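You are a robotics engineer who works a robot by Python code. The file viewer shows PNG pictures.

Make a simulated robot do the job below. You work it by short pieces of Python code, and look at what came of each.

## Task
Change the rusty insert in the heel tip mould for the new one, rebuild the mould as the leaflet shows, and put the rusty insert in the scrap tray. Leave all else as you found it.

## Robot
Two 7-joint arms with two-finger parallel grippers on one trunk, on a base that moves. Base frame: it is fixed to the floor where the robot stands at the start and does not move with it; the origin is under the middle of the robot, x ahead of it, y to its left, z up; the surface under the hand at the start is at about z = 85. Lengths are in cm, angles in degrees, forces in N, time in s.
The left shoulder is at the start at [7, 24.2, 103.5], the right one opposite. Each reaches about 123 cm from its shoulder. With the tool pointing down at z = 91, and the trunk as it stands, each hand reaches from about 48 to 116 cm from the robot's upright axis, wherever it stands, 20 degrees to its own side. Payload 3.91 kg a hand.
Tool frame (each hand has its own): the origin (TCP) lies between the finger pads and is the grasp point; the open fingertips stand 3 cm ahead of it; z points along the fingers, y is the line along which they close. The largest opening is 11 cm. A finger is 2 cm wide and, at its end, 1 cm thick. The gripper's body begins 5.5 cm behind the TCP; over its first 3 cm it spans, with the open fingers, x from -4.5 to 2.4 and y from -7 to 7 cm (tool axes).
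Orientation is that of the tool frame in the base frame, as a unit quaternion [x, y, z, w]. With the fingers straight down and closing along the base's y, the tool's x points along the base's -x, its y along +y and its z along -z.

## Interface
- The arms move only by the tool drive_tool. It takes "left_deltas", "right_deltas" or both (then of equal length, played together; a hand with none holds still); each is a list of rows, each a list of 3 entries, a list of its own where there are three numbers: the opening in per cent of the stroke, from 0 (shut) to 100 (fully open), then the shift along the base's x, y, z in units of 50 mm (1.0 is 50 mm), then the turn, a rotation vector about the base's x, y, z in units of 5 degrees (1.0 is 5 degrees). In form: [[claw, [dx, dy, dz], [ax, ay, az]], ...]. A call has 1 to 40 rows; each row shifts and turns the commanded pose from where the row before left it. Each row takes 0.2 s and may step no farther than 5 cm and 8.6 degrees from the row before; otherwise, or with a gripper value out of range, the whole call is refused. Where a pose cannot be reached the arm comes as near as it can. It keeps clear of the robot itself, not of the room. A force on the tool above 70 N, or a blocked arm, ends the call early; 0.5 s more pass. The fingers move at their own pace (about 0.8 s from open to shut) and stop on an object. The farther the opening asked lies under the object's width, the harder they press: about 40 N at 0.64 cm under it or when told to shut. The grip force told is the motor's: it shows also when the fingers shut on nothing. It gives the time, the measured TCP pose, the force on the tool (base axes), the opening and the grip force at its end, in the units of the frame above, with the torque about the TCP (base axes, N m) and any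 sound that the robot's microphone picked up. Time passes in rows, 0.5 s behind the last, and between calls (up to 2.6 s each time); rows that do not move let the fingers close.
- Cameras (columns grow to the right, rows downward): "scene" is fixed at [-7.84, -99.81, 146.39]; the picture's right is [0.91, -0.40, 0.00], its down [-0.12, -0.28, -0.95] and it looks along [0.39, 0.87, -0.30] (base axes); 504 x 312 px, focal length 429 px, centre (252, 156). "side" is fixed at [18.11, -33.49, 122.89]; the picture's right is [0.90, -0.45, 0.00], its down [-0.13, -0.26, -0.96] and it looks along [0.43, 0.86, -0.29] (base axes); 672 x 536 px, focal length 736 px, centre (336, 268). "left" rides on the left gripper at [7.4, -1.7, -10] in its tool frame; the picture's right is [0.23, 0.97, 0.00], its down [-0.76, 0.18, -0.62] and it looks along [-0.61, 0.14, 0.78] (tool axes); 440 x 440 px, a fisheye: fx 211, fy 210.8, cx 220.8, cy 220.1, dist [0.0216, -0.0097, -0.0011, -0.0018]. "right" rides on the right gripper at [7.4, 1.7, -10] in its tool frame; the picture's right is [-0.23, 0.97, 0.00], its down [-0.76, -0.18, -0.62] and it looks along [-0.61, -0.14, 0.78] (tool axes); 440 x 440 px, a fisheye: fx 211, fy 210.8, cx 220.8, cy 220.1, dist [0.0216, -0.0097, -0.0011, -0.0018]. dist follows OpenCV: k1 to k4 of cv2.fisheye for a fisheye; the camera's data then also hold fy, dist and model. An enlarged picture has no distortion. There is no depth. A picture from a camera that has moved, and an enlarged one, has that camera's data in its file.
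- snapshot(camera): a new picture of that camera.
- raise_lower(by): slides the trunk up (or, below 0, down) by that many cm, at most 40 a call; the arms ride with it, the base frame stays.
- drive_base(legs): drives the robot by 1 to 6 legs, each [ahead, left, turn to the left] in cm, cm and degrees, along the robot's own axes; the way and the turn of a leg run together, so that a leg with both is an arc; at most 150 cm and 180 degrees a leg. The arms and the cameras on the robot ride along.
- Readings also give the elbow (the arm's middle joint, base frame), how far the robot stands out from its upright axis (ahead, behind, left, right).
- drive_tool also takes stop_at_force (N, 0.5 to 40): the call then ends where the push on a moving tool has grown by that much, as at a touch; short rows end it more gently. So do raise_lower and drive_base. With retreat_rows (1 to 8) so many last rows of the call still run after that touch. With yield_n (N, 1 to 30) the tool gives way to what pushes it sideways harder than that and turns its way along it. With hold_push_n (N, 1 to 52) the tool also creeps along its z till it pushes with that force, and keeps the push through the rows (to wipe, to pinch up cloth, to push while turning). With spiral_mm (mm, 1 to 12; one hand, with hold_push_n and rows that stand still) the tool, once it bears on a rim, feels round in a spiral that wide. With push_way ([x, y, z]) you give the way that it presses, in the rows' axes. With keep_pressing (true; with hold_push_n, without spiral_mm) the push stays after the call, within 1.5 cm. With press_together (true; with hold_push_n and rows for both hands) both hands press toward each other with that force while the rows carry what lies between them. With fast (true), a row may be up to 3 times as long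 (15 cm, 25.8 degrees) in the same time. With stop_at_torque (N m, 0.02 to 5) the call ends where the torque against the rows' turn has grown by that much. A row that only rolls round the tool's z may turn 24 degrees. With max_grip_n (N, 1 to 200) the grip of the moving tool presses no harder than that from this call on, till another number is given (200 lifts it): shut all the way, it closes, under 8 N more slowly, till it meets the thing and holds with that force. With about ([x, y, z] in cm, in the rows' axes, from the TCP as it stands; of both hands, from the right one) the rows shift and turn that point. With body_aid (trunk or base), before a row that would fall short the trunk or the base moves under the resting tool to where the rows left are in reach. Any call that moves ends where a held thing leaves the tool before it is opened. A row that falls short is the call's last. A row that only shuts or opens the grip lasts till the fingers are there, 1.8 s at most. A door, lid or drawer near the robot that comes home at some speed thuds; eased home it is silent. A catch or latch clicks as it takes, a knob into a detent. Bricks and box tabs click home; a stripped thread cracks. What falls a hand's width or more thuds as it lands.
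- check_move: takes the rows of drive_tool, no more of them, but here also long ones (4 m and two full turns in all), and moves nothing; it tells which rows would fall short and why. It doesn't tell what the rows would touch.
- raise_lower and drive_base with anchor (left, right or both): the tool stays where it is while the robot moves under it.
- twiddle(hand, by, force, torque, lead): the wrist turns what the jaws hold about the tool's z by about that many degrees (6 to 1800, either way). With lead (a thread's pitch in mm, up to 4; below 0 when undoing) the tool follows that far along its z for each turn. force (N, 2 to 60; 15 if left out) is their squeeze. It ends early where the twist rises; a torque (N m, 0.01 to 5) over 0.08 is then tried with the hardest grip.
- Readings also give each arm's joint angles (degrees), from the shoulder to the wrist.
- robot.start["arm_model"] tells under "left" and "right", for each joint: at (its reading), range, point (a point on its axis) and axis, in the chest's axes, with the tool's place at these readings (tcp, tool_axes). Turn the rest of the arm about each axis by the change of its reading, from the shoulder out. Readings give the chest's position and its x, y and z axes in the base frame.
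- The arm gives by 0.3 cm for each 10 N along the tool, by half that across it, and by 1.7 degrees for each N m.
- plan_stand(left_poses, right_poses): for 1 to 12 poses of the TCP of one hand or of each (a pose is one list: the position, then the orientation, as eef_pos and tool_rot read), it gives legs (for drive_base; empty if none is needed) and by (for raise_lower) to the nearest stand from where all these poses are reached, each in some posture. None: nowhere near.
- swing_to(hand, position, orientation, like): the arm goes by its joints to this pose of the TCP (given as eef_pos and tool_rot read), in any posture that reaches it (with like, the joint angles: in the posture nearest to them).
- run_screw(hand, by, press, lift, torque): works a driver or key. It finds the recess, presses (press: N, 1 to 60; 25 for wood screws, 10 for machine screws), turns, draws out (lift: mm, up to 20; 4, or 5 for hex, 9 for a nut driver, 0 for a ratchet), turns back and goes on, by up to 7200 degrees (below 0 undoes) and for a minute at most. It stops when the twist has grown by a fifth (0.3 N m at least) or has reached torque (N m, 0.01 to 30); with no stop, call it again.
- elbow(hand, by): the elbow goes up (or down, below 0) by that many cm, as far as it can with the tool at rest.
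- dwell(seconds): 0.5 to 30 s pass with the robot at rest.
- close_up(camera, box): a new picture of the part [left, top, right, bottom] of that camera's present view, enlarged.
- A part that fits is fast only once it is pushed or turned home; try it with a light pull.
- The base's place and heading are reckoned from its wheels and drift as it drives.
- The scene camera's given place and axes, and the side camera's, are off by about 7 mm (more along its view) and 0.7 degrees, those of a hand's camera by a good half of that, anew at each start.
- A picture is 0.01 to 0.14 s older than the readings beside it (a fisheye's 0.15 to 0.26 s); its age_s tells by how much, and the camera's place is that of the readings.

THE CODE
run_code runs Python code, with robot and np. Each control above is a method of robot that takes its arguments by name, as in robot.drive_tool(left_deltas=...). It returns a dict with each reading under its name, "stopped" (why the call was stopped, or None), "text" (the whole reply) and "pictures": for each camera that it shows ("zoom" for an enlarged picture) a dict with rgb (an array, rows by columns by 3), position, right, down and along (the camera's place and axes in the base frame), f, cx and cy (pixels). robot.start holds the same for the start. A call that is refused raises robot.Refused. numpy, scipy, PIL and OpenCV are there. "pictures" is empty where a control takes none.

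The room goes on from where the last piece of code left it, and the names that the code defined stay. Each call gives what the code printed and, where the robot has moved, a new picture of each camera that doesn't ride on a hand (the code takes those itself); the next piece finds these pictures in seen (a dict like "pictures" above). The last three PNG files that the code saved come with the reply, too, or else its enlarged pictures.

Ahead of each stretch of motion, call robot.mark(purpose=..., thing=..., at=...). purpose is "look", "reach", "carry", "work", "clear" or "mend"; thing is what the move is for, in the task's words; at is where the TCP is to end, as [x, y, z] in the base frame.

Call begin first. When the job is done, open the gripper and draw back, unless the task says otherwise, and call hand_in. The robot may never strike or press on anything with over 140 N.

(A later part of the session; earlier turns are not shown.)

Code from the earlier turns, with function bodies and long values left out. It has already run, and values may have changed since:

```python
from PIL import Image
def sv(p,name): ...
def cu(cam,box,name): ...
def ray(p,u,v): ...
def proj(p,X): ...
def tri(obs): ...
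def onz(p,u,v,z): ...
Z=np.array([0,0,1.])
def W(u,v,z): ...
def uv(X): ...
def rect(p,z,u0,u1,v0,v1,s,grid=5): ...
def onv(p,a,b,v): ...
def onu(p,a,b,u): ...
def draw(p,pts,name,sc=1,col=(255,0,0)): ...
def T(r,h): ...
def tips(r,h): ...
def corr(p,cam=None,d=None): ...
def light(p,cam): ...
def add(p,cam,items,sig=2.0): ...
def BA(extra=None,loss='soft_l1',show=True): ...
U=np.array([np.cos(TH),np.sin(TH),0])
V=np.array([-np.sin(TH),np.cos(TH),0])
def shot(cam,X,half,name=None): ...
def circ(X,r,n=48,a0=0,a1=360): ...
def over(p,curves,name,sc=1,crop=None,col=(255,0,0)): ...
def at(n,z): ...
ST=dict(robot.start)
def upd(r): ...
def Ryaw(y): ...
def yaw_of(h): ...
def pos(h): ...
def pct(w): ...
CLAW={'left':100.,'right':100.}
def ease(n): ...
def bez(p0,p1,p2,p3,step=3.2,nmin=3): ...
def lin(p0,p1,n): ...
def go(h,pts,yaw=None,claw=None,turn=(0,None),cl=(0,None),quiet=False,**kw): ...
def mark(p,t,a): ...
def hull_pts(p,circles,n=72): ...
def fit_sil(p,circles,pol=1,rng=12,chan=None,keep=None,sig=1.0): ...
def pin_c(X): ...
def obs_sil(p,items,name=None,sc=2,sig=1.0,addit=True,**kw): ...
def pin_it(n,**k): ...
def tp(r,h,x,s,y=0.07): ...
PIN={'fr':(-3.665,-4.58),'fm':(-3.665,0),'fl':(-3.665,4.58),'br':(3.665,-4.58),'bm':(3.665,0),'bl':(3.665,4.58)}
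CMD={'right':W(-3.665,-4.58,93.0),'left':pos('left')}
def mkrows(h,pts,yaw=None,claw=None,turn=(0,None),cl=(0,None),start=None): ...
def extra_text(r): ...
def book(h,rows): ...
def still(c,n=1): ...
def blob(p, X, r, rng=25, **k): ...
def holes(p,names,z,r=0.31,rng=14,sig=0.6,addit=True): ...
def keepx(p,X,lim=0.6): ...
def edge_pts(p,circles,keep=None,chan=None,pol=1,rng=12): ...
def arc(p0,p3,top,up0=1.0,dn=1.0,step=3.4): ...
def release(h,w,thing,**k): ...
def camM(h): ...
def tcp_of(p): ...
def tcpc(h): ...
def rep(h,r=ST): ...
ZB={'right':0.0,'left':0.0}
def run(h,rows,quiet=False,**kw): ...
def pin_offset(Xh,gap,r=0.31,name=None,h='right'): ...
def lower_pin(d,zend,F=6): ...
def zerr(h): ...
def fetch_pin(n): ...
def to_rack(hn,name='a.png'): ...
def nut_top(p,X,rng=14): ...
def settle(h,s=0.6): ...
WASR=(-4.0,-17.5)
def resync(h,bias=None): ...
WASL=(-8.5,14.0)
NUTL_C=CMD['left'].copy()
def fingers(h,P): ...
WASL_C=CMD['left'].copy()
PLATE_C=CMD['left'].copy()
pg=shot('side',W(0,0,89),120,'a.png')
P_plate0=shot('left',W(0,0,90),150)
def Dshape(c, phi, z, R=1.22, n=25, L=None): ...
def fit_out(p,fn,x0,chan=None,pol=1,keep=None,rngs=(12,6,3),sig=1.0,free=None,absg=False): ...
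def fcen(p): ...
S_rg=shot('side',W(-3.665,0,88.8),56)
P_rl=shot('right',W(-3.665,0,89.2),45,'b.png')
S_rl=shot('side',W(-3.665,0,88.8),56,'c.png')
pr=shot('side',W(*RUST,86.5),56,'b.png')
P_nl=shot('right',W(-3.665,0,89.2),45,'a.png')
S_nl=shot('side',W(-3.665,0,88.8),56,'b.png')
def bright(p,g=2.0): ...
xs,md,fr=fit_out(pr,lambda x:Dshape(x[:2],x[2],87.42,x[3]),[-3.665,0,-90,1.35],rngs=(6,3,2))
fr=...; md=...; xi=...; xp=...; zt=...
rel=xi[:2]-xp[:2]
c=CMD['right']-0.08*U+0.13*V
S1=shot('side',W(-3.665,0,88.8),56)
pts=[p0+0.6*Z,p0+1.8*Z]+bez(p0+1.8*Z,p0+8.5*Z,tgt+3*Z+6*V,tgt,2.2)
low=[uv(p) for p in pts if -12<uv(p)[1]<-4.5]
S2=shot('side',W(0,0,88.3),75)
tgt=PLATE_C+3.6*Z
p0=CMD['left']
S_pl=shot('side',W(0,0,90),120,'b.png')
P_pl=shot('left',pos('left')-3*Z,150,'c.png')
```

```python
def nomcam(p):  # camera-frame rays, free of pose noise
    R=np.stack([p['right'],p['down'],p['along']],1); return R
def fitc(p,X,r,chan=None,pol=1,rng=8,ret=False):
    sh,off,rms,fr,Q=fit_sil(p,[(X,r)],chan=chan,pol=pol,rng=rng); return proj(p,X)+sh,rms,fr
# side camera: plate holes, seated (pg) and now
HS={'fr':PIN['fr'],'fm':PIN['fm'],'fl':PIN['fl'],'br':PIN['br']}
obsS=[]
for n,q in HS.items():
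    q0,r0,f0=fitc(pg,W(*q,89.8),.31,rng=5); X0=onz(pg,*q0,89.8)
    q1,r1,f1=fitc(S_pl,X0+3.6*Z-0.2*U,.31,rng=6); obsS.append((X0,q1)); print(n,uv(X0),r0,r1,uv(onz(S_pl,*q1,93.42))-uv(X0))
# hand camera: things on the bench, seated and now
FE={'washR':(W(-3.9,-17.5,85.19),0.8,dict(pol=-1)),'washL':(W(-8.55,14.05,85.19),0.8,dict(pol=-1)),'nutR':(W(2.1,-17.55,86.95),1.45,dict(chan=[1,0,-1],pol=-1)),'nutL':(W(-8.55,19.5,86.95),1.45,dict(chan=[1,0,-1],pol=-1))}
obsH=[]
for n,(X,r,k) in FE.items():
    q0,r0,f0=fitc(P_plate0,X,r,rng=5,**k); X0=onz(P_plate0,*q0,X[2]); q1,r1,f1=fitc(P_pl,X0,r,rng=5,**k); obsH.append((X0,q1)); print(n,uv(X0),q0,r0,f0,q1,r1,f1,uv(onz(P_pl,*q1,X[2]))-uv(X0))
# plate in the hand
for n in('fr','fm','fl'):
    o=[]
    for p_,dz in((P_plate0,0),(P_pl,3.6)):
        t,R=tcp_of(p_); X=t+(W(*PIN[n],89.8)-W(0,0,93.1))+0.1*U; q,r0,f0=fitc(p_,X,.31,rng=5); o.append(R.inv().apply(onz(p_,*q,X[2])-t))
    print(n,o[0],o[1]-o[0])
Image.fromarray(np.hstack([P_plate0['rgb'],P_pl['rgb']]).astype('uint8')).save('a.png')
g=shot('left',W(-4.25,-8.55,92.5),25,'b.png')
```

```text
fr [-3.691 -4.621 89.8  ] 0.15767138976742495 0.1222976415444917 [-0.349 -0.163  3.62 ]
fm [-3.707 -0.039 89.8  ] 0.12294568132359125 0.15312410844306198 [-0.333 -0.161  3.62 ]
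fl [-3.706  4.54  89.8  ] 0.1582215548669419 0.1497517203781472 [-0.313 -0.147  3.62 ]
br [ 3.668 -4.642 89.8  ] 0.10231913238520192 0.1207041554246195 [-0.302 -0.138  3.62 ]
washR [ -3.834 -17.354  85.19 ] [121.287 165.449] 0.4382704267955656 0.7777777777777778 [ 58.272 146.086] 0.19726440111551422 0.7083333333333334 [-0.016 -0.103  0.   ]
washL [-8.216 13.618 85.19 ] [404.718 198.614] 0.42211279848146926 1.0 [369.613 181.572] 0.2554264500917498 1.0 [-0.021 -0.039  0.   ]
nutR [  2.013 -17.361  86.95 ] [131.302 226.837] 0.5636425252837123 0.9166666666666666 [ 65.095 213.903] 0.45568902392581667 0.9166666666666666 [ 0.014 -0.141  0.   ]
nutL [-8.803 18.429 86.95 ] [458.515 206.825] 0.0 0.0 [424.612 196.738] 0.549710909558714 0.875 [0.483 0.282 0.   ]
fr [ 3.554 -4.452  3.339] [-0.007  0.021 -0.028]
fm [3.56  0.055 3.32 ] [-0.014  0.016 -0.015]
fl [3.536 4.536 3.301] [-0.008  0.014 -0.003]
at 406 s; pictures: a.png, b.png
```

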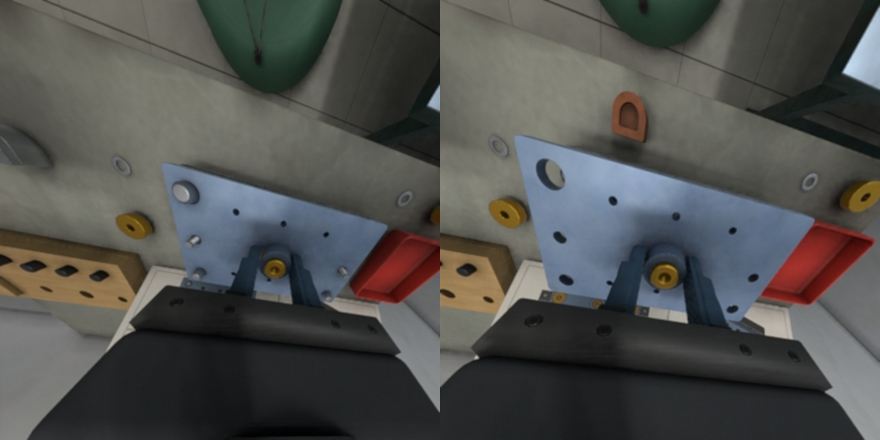

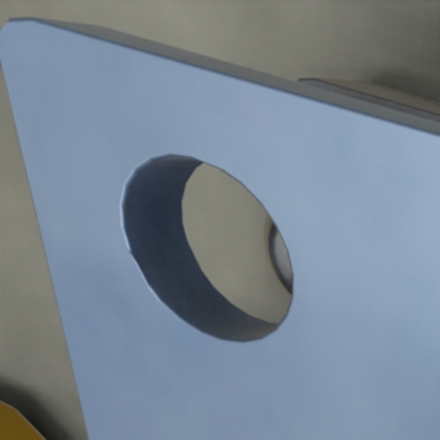

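```python
c=CMD['left']+0.33*U+0.14*V
go('left',[c-0.2*Z-0.15*U-0.06*V,c-0.5*Z,c-0.7*Z])
settle('left',0.8); rep('left')
def plate_off(dz):
    S=shot('side',W(0,0,90),120,'b.png'); P=shot('left',pos('left')-3*Z,150); o=[]
    for X0,_ in obsS:
        q1,r1,f1=fitc(S,X0+dz*Z,.31,rng=8); o.append(uv(onz(S,*q1,89.8+dz))-uv(X0))
    print('side',np.array(o)[:,:2].round(2).tolist()); m=np.mean(o,0)
    print('lateral',0.72*m[0]-0.69*m[1],'depth',0.69*m[0]+0.72*m[1])
    t0,_=tcp_of(P_plate0); t1,_=tcp_of(P); o=[]
    for (X0,_),n in list(zip(obsH,FE))[:3]:
        X,r,k=FE[n]; q1,r1,f1=fitc(P,X0,r,rng=5,**k); o.append(uv(t1)-uv(t0)-(uv(onz(P,*q1,X0[2]))-uv(X0)))
    print('hand',np.array(o).round(2).tolist())
plate_off(2.92)
```

```text
left t=406.9 cmd [ 0.43  0.12 95.75] m-c [-0.21 -0.07  0.23] cam-c [-0.28 -0.14  0.31] ypr [20.   0.2  0. ] w 3.34 g 40.2 F [-0.3, -0.2, -8.6] T [-0.02, 0.03, 0.02] 
left t=407.7 cmd [ 0.43  0.12 95.75] m-c [-0.22 -0.08  0.25] cam-c [-0.3  -0.14  0.33] ypr [20.   0.2  0. ] w 3.34 g 39.9 F [0.5, -0.2, -8.0] T [0.01, 0.01, 0.02] 
side [[-0.11, -0.19], [-0.08, -0.18], [-0.06, -0.19], [-0.07, -0.15]]
lateral 0.06330277555878644 depth -0.18326457402462795
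hand [[0.07, 0.1, 2.97], [0.04, -0.21, 2.97], [0.0, 0.11, 2.97]]
at 408 s; pictures: scene, side, b.png
```

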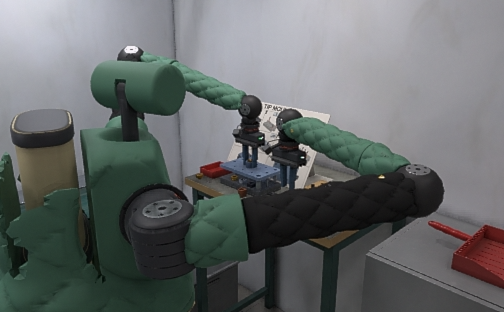

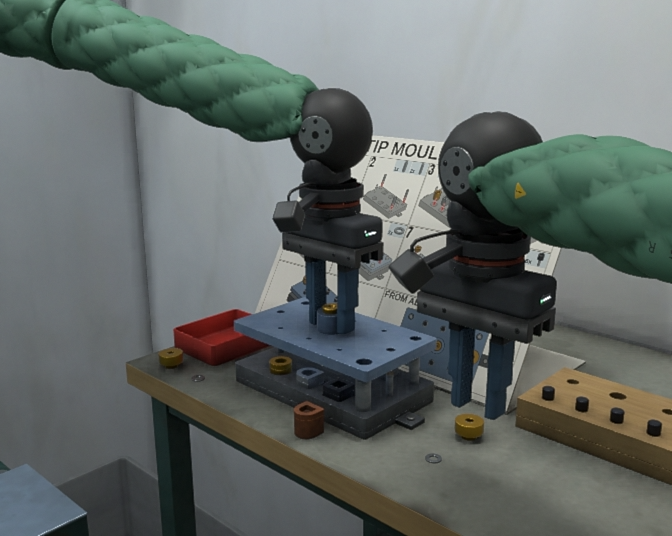

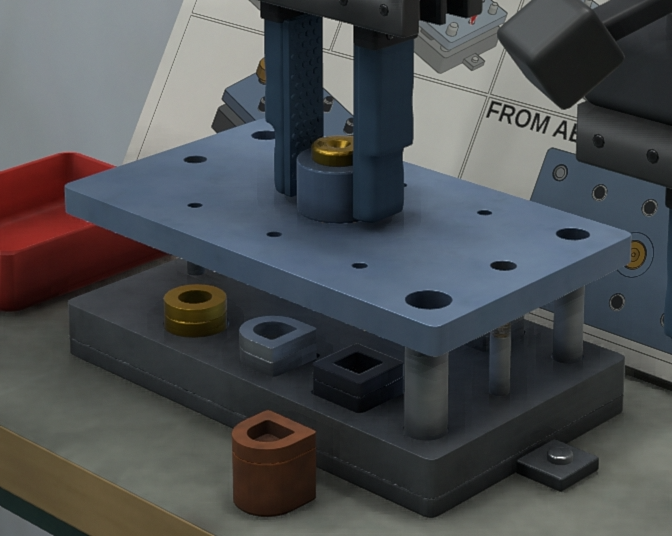

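```python
ZB['left']=0.25
c=CMD['left']-0.04*U+0.04*V
r=go('left',[c-k*Z for k in(.25,.55,.9,1.3,1.8,2.3,2.7,3.0,3.25,3.45)],stop_at_force=14)
settle('left',0.5); rep('left'); print(ST.get('left_mean force'))
S=shot('side',W(0,0,89),120,'a.png')
for X0,_ in obsS:
    q1,r1,f1=fitc(S,X0,.31,rng=8); print(q1-proj(S,X0),r1)
```

```text
left t=409.7 cmd [ 0.39   0.16  94.077] m-c [-0.29  0.06  0.28] cam-c [-0.19 -0.13  0.22] ypr [20.1  0.2 -0. ] w 3.34 g 39.8 F [1.5, -2.6, -8.0] T [-0.14, -0.1, 0.05] STOP: stopped in row 7 (left hand): the force on the tool changed by as much as was asked; the commanded pose now lies on the row's line, as far along as the tool got
left t=410.2 cmd [ 0.39   0.16  94.077] m-c [-0.33  0.06  0.28] cam-c [-0.23 -0.13  0.22] ypr [20.   0.2 -0. ] w 3.34 g 40.1 F [2.2, -1.0, -6.8] T [-0.02, -0.02, -0.01] 
[1.26, -1.48, -7.17]
[-6.774  7.239] 1.407974175280337
[-8.249  5.971] 1.092356239860432
[-7.126  8.395] 0.9463873506175704
[ 0.085 -2.017] 0.5906204743602753
at 410 s; pictures: scene, side, a.png
```

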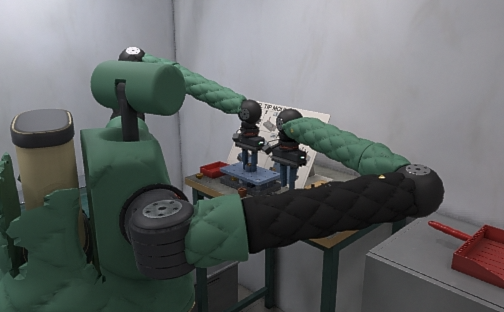

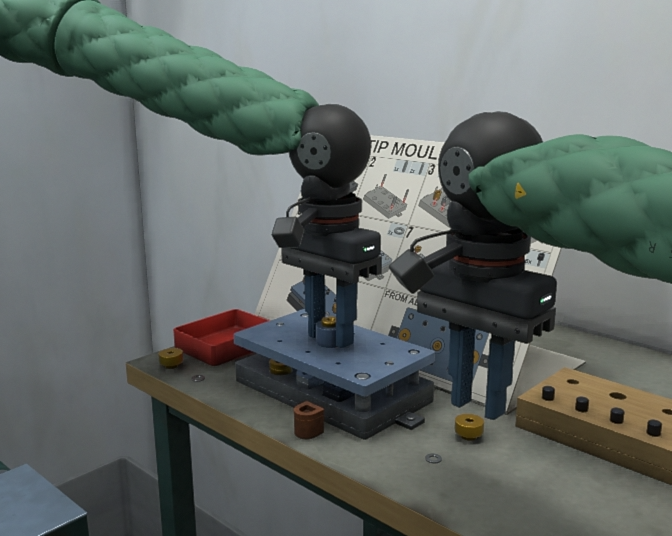

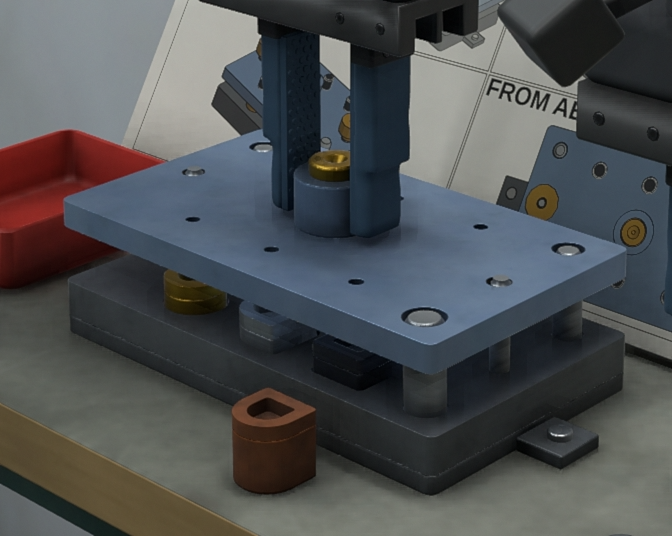

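```python
a=shot('side',W(0,-8.58,90),56); Image.fromarray(np.clip(a['rgb']*1.4,0,255).astype('uint8')).save('a.png')
b=shot('side',W(0,8.58,90),56); Image.fromarray(np.clip(b['rgb']*1.4,0,255).astype('uint8')).save('b.png')
for X0,_ in obsS:
    q1,r1,f1=fitc(S,X0+1.22*Z,.31,rng=6); print(uv(onz(S,*q1,89.8+1.22))-uv(X0),r1)
g=shot('left',W(0,0,91),150,'c.png')
```

```text
[0.004 0.099 1.22 ] 0.14205050386052423
[0.017 0.099 1.22 ] 0.13661590929649378
[0.023 0.093 1.22 ] 0.15151820483800157
[0.056 0.126 1.22 ] 0.12213867859677571
at 410 s; pictures: a.png, b.png, c.png
```

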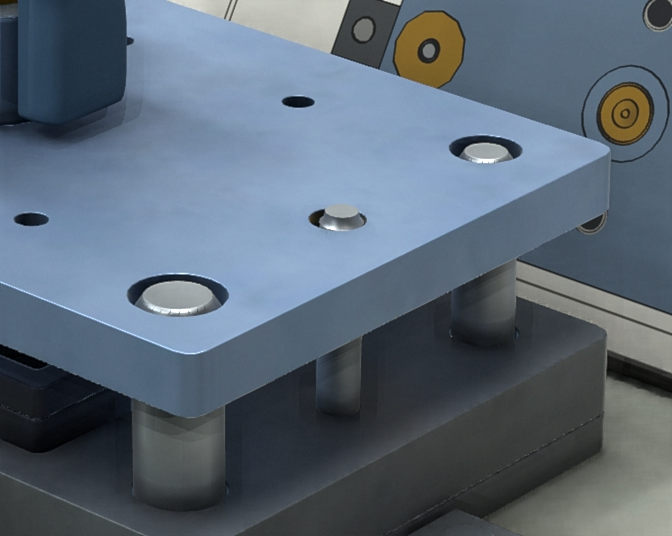

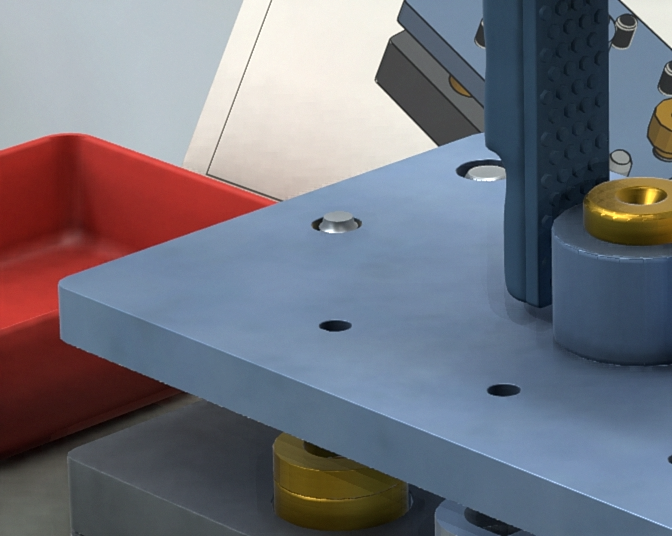

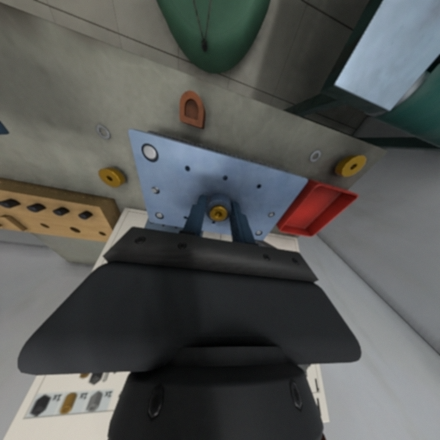

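```python
c=CMD['left']+0.03*U-0.11*V
r=go('left',[c-k*Z for k in(0,.2,.5,.85,1.15,1.4,1.6,1.75)],stop_at_force=15)
settle('left',0.5); rep('left'); print(ST.get('left_mean force'))
S=shot('side',W(0,0,89),120,'a.png')
for X0,_ in obsS:
    q1,r1,f1=fitc(S,X0,.31,rng=8); print(q1-proj(S,X0),r1)
```

```text
left t=412.6 cmd [ 0.42  0.05 92.83] m-c [-0.22  0.04  0.11] cam-c [-0.13 -0.15  0.39] ypr [20.1  0.2 -0.1] w 3.34 g 40.1 F [-0.2, -0.3, -6.7] T [0.02, 0.0, 0.01] STOP: stopped in row 8 (left hand): the force on the tool changed by as much as was asked; the commanded pose now lies on the row's line, as far along as the tool got
left t=413.1 cmd [ 0.42  0.05 92.83] m-c [-0.21  0.05  0.11] cam-c [-0.13 -0.15  0.39] ypr [20.1  0.2 -0.1] w 3.34 g 40.4 F [0.5, -0.2, -7.3] T [-0.05, 0.06, 0.0] 
[-0.33, -0.11, -7.32]
[ 1.835 -0.393] 0.10664227246903306
[ 2.059 -0.55 ] 0.12138777705286725
[ 2.068 -0.387] 0.1601009648262973
[ 2.028 -0.261] 0.15514623199643407
at 413 s; pictures: scene, side, a.png
```

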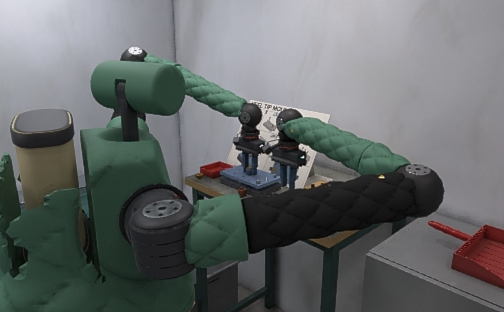

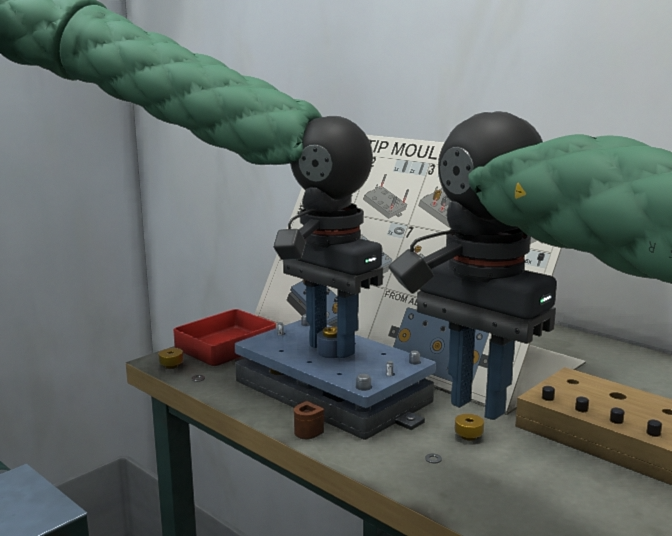

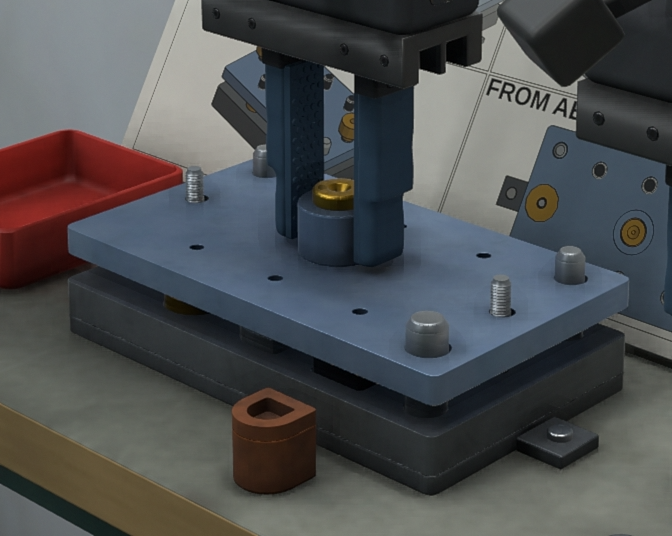

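```python
release('left',4.6,'top plate')
tgt=WASL_C.copy(); tgt[2]=88.2
mark('reach','left washer',tgt-0.4*Z)
go('left',arc(CMD['left'],tgt,97.4,up0=3.0,dn=2.8,step=2.8),yaw=20,claw=pct(2.6),cl=(3,8))
settle('left',0.7); rep('left')
def washer_rel(h,dtip,name='a.png',rng=22):
    p=shot(h,pos(h)-3.2*Z,37); t=fcen(p); X=t-(3+dtip-0.16)*Z
    sh,off,rms,fr,Q=fit_sil(p,[(X,0.8)],pol=-1,rng=rng); A=onz(p,*(proj(p,X)+sh),X[2])
    over(p,[circ(A,.8,30)]+fingers(h,t),name,1.5); d=(A-t)*[1,1,0]
    print('washer - fingers',np.array([d@U,d@V]),'off %.1f rms %.2f ok %.2f'%(off,rms,fr)); return d,(rms<1 and fr>0.7)
d,good=washer_rel('left',0.38)
pb=shot('side',W(*WASL,85.6),56); over(pb,fingers('left',CMD['left']+0.22*Z),'b.png',1)
```

```text
left t=417.7 cmd [-8.5 14.  88.2] m-c [-0.2   0.08  0.17] cam-c [-0.14  0.01  0.18] ypr [20.   0.1 -0.2] w 2.54 g 0.1 F [0.0, 0.2, -0.5] T [0.02, -0.01, 0.02] 
left t=418.4 cmd [-8.5 14.  88.2] m-c [-0.17  0.07  0.19] cam-c [-0.11 -0.    0.2 ] ypr [20.   0.1 -0.2] w 2.54 g 0.1 F [0.7, -0.4, -0.3] T [0.0, -0.02, 0.02] 
washer - fingers [0.013 0.021] off -1.3 rms 0.30 ok 1.00
at 418 s; pictures: scene, side, a.png, b.png
```

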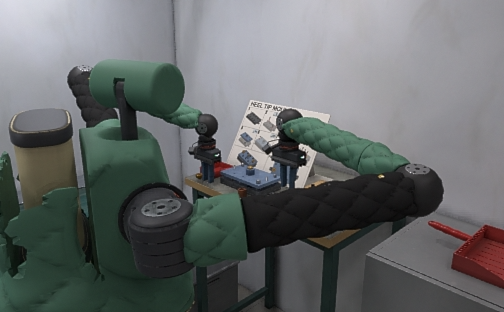

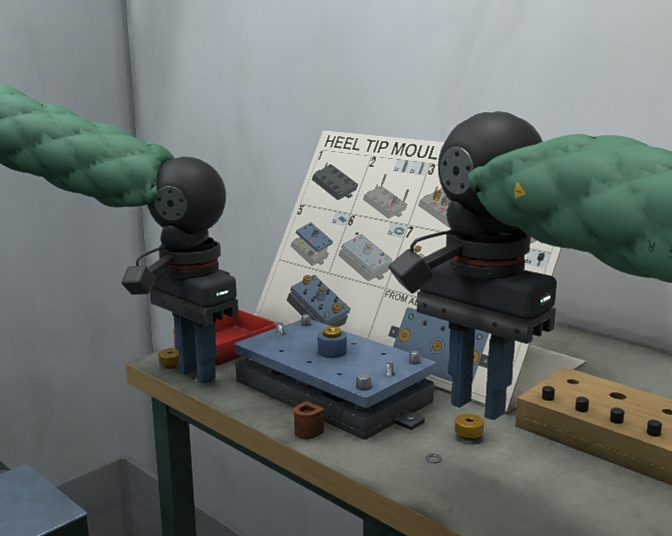

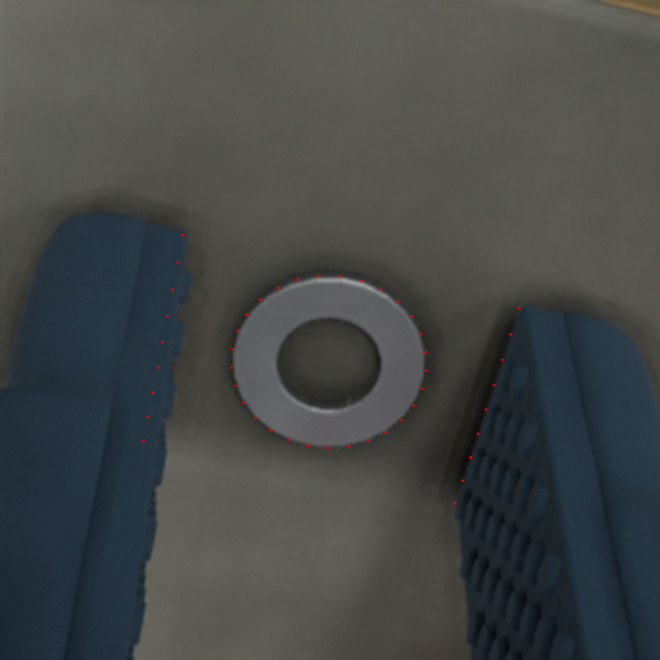

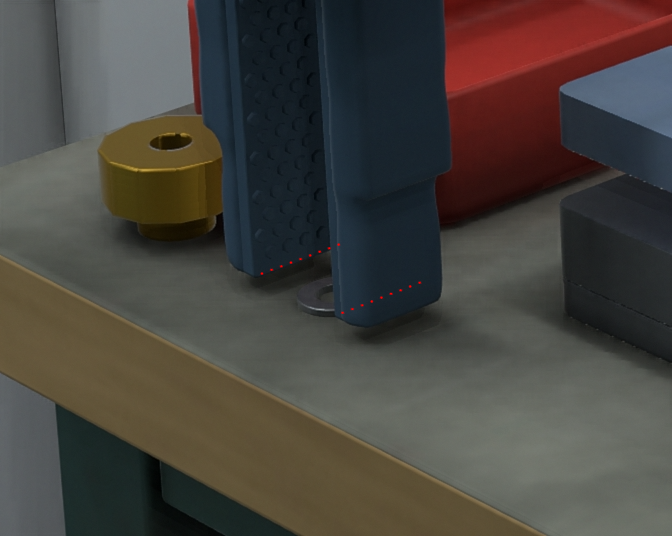

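```python
def pinch(h,d,down,zc):
    c=CLAW[h]; s=(d-down*Z)/5
    rows=[[c,[float(x) for x in s],[0,0,0]]]+still(c,3)+still(0,1)
    r=run(h,rows,hold_push_n=3,max_grip_n=12); print(ST.get(h+'_mean force'))
    CMD[h][2]=zc
    return 1.25<ST[h+'_width']<1.62
assert pinch('left',d,0.22,87.76)
tgt=W(0.15,8.62,94.45); mark('carry','left washer onto its stud',W(0.15,8.62,92.6))
go('left',arc(CMD['left'],tgt,96.2,up0=2.4,dn=0,step=2.2),yaw=20)
settle('left',0.8); rep('left')
pz=shot('left',pos('left')-3.4*Z,30); pb=shot('side',W(0,8.58,91),45)
Image.fromarray(np.clip(pz['rgb']*1.3,0,255).astype('uint8')).resize((880,880),Image.BICUBIC).save('a.png')
Image.fromarray(np.clip(pb['rgb']*1.3,0,255).astype('uint8')).resize((1008,804),Image.BICUBIC).save('b.png')
```

```text
left t=420.5 cmd [-8.487 14.021 87.98 ] m-c [-0.11 -0.03  0.05] cam-c [-0.19 -0.08  0.1 ] ypr [20.   0.2 -0. ] w 1.41 g 11.4 F [-0.7, -0.2, 2.1] T [0.02, -0.03, -0.01] 
[-0.57, 0.22, 2.76]
left t=423.2 cmd [ 0.15  8.62 94.45] m-c [-0.08  0.02  0.15] cam-c [-0.19 -0.06  0.12] ypr [20.   0.2 -0. ] w 1.41 g 10.8 F [0.3, 1.3, 0.4] T [0.01, -0.02, -0.02] 
left t=424.0 cmd [ 0.15  8.62 94.45] m-c [-0.08  0.    0.14] cam-c [-0.19 -0.07  0.1 ] ypr [20.   0.2 -0.1] w 1.41 g 11.3 F [0.0, 0.3, -0.8] T [0.03, -0.03, -0.02]
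at 424 s; pictures: scene, side, a.png, b.png
```

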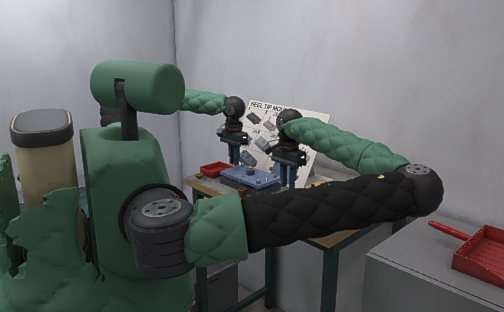

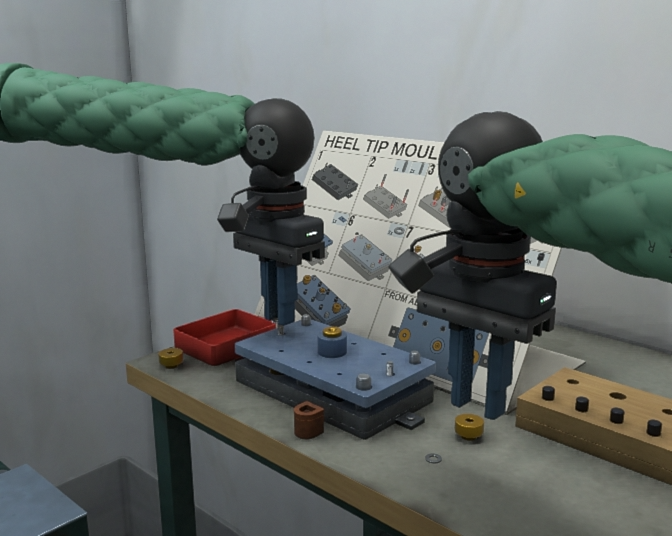

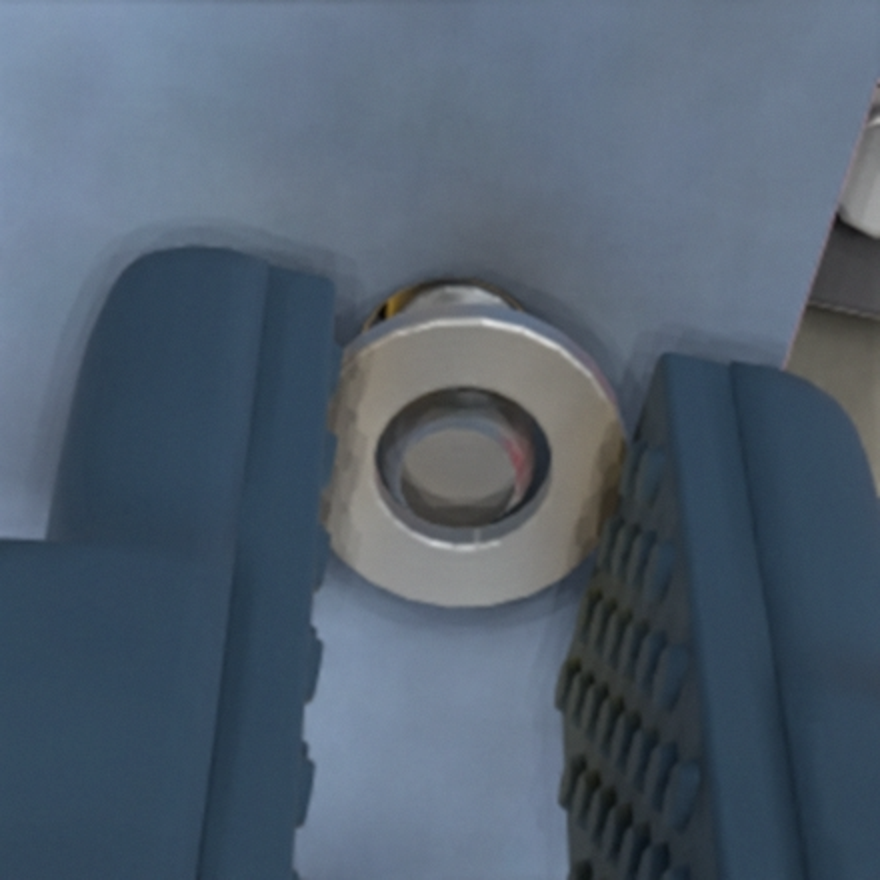

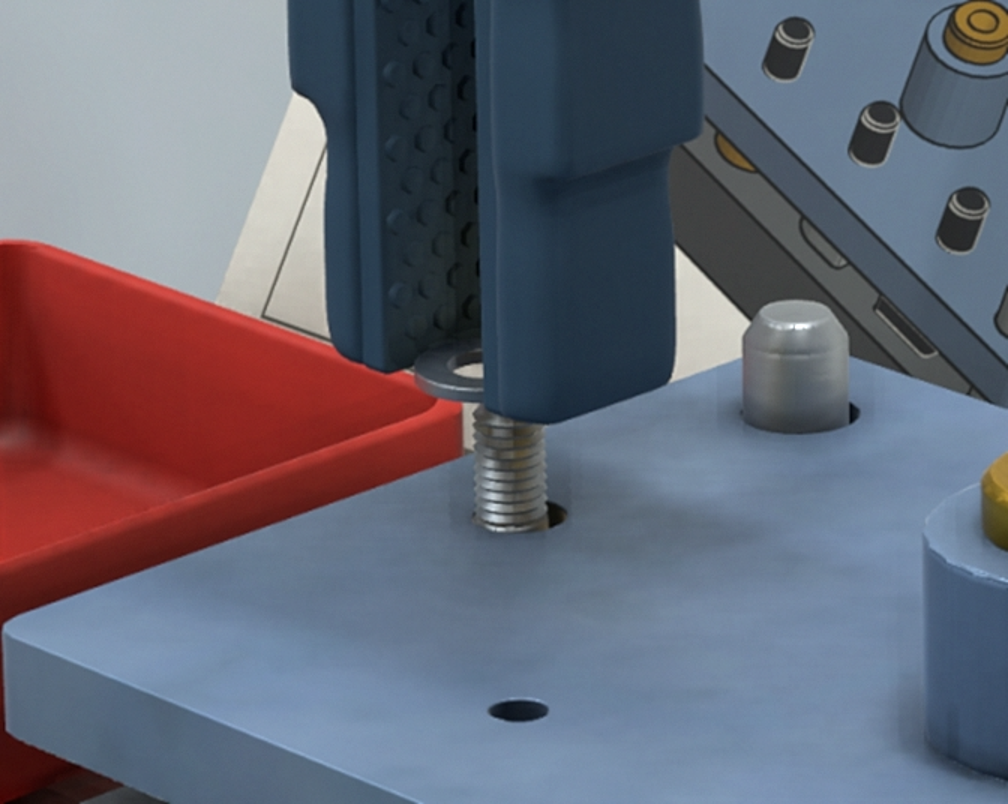

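```python
S2=shot('side',W(0,8.58,91),45)
def px(x,y,s): return ((x+.5)/s-.5,(y+.5)/s-.5)
# stud top from the earlier, unobstructed side picture
sl=uv(tri([(b,340,216),(pz,*px(459,479,2))])[0]); print('stud',sl)
Xw,e=tri([(pb,*px(486,366,1.5)),(pz,*px(464,467,2))]); print('washer',uv(Xw),e, 'tip z',uv(fcen(pz))[2]-3)
over(bright(pb,1.3),[circ(Xw,.8,30),circ(Xw,.45,20),circ(W(*sl),.31,14),circ(W(*sl[:2],89.8),.4,14)],'b.png',3,crop=[230,200,430,380])
over(pz,[circ(Xw,.8,30),circ(Xw,.45,20),circ(W(*sl),.31,14)],'a.png',2,crop=[120,110,360,330])
print('stud - washer',sl-uv(Xw))
```

```text
stud [ 0.237  8.704 91.088]
washer [-0.115  8.675 91.542] [0.04, 0.04] tip z 91.55174413033293
stud - washer [ 0.353  0.029 -0.454]
at 424 s; pictures: b.png, a.png
```

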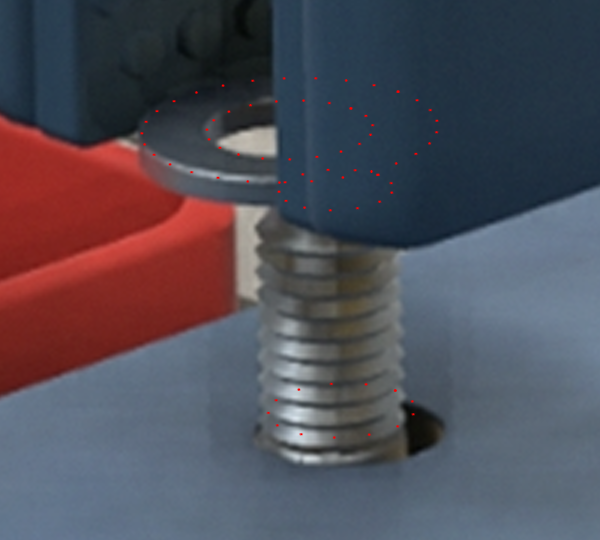

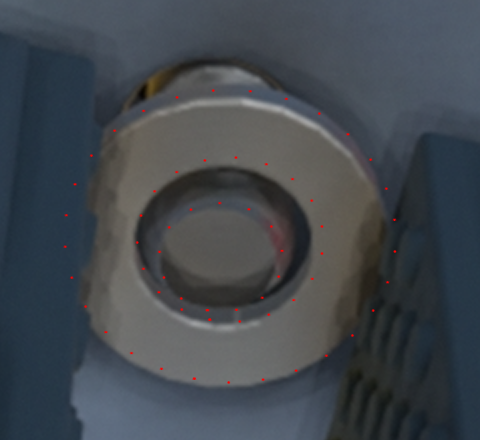

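```python
c=CMD['left']+0.33*U+0.02*V
go('left',[c-0.15*U-0.05*Z,c-0.15*Z])
settle('left',0.6)
pz=shot('left',pos('left')-3.4*Z,30); pb=shot('side',W(0,8.58,91),45)
Image.fromarray(np.clip(pz['rgb']*1.3,0,255).astype('uint8')).resize((880,880),Image.BICUBIC).crop((240,220,720,660)).save('a.png')
over(bright(pb,1.3),[],'b.png',3,crop=[230,200,430,380])
```

```text
left t=425.4 cmd [ 0.48  8.64 94.3 ] m-c [-0.26 -0.02  0.03] cam-c [-0.21 -0.09  0.21] ypr [19.9  0.2  0. ] w 1.41 g 11.3 F [-0.4, -0.9, 0.6] T [-0.01, 0.04, 0.0]
at 426 s; pictures: scene, side, a.png, b.png
```

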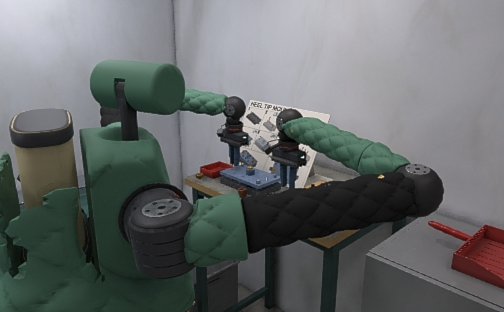

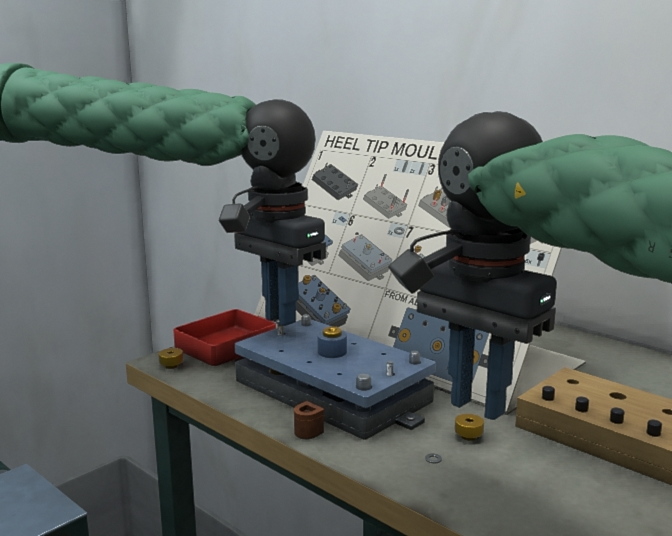

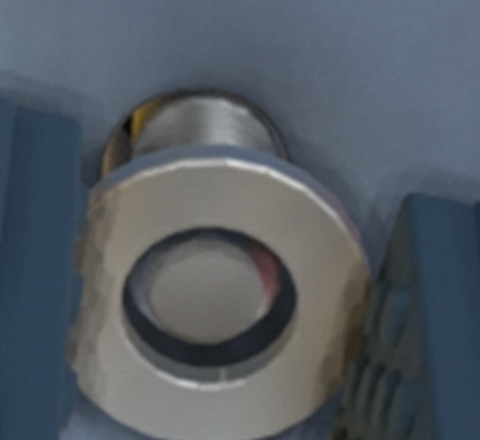

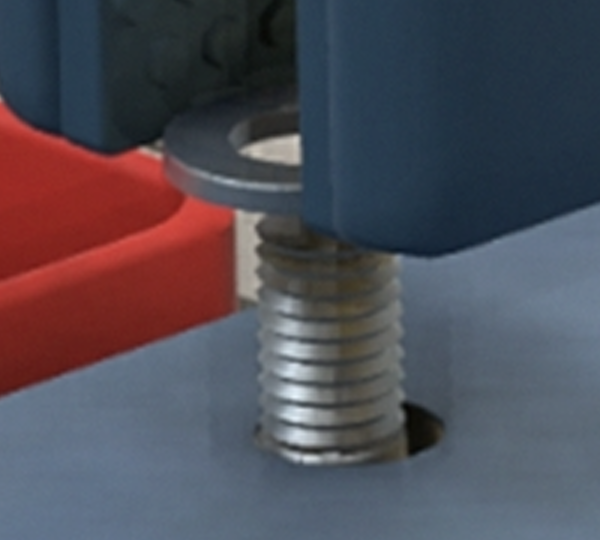

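```python
ZB['left']=0.17
c=CMD['left']+0.12*U
r=go('left',[c-k*Z for k in(0,.15,.3,.5,.8,1.15,1.5,1.75,1.9)],stop_at_force=3.5)
settle('left',0.5)
pz=shot('left',pos('left')-3.0*Z,30,'a.png'); pb=shot('side',W(0,8.58,91),45)
over(bright(pb,1.3),[],'b.png',3,crop=[230,200,430,380])
```

```text
left t=427.9 cmd [ 0.6    8.64  93.476] m-c [-0.11  0.14  0.21] cam-c [-0.19  0.01  0.13] ypr [20.   0.4 -0. ] w 1.42 g 10.9 F [-0.8, -0.3, 0.1] T [0.03, 0.01, 0.01] STOP: stopped in row 7 (left hand): the force on the tool changed by as much as was asked; the commanded pose now lies on the row's line, as far along as the tool got
at 428 s; pictures: scene, side, a.png, b.png
```

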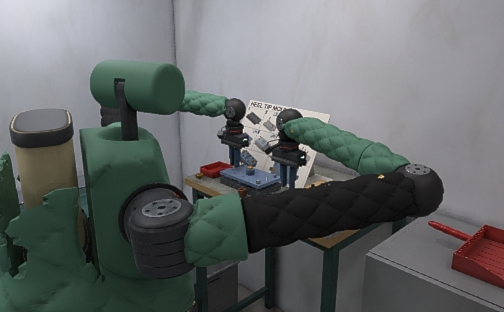

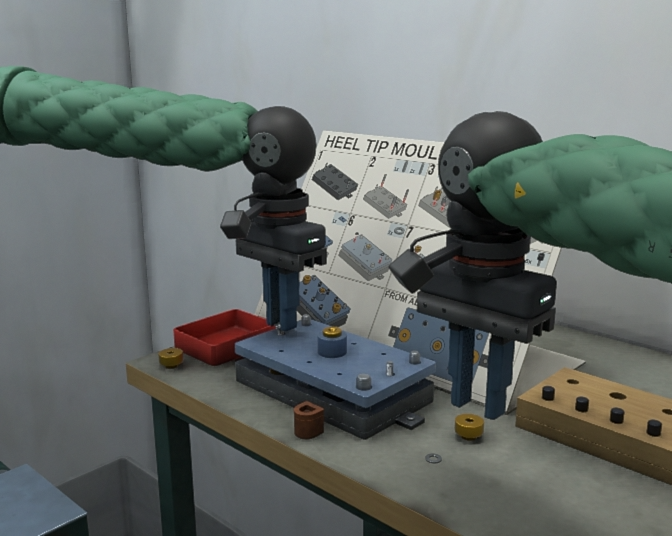

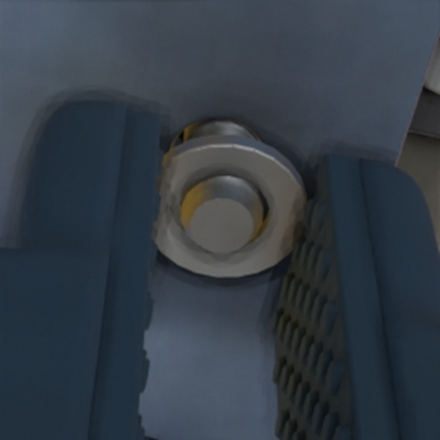

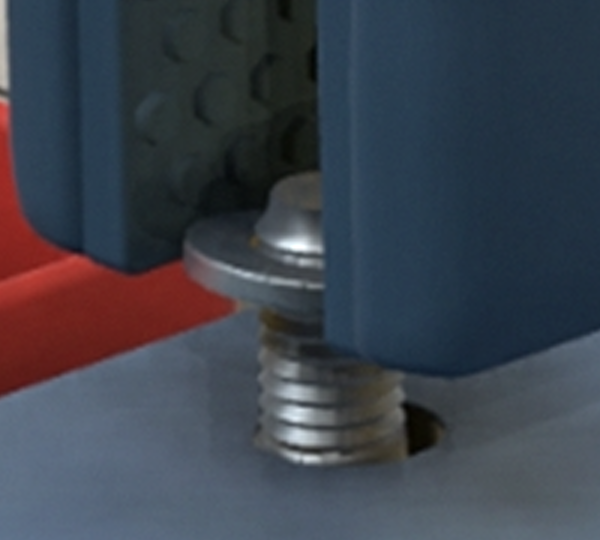

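```python
release('left',2.5,'left washer')
settle('left',0.5)
pz=shot('left',pos('left')-3.0*Z,30,'a.png'); pb=shot('side',W(0,8.58,91),45)
over(bright(pb,1.3),[],'b.png',3,crop=[230,200,430,380])
```

```text
at 430 s; pictures: scene, side, a.png, b.png
```

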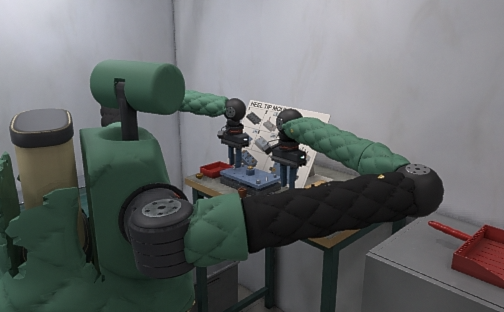

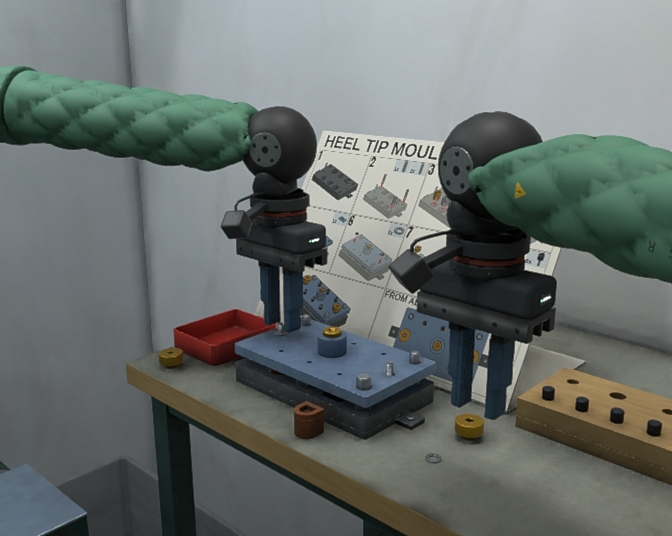

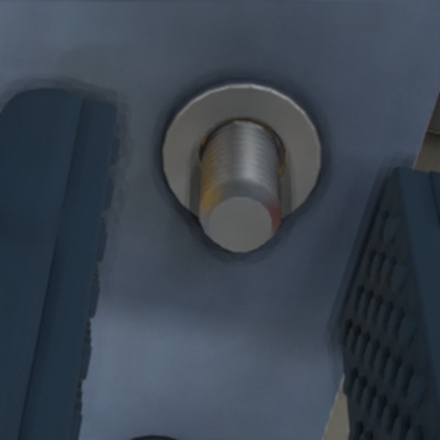

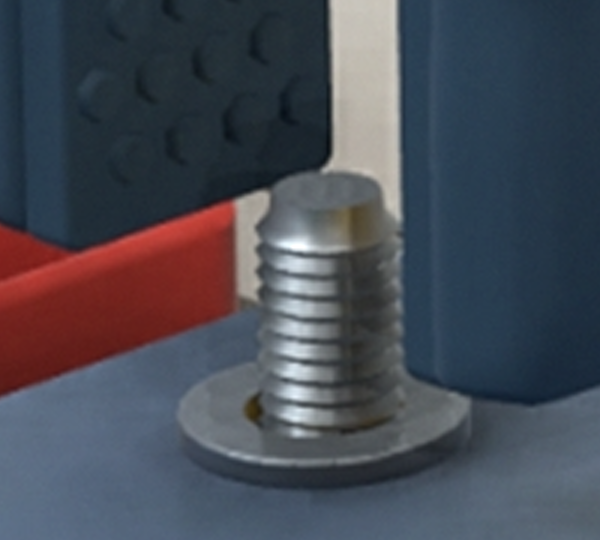

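```python
tgt=NUTL_C.copy(); mark('reach','left nut',tgt)
go('left',arc(CMD['left'],tgt,96.4,up0=1.4,dn=2.8,step=2.6),yaw=20,claw=pct(4.2),cl=(2,6))
tgt=W(-4.0,-17.5,88.38); mark('reach','right washer',tgt-0.4*Z); p0=CMD['right']
go('right',bez(p0,p0+2.0*V-1*Z,tgt+4*Z,tgt,1.8),yaw=20,claw=pct(2.6))
settle('right',0.7); rep('right')
d,good=washer_rel('right',0.38)
pb=shot('side',W(*WASR,85.6),56); over(pb,fingers('right',CMD['right']),'b.png',1)
pz=shot('left',pos('left')-2*Z,45); t=fcen(pz); X=t-(88.66-86.95)*Z
q,rms,fr=nut_top(pz,X,20); A=onz(pz,*q,X[2]); print('nut - fingers',uv(A)-uv(t),rms,fr); over(pz,[circ(A,.42,20),circ(A,1.45,30)]+fingers('left',t),'c.png',1.5)
```

```text
left t=433.3 cmd [-8.5   19.5   88.433] m-c [-0.3  -0.1   0.13] cam-c [-0.23 -0.25  0.16] ypr [19.9 -0.2  0.1] w 4.23 g 0.1 F [-0.6, -0.5, 0.1] T [0.02, -0.02, -0.01] 
right t=435.0 cmd [ -4.   -17.5   88.38] m-c [ 0.12 -0.03 -0.12] cam-c [ 0.2   0.09 -0.11] ypr [20.1  0.2  0.3] w 2.52 g 0.0 F [0.0, 0.6, 0.0] T [0.01, 0.01, -0.01] 
right t=435.7 cmd [ -4.   -17.5   88.38] m-c [ 0.13 -0.04 -0.09] cam-c [ 0.21  0.07 -0.08] ypr [20.1  0.2  0.3] w 2.52 g 0.0 F [-0.3, 0.0, 0.4] T [0.04, -0.02, 0.0] 
washer - fingers [-0.042  0.034] off 0.2 rms 0.14 ok 1.00
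nut - fingers [-0.063  0.141 -1.71 ] 0.19142852807962996 1.0
at 436 s; pictures: scene, side, a.png, b.png, c.png
```

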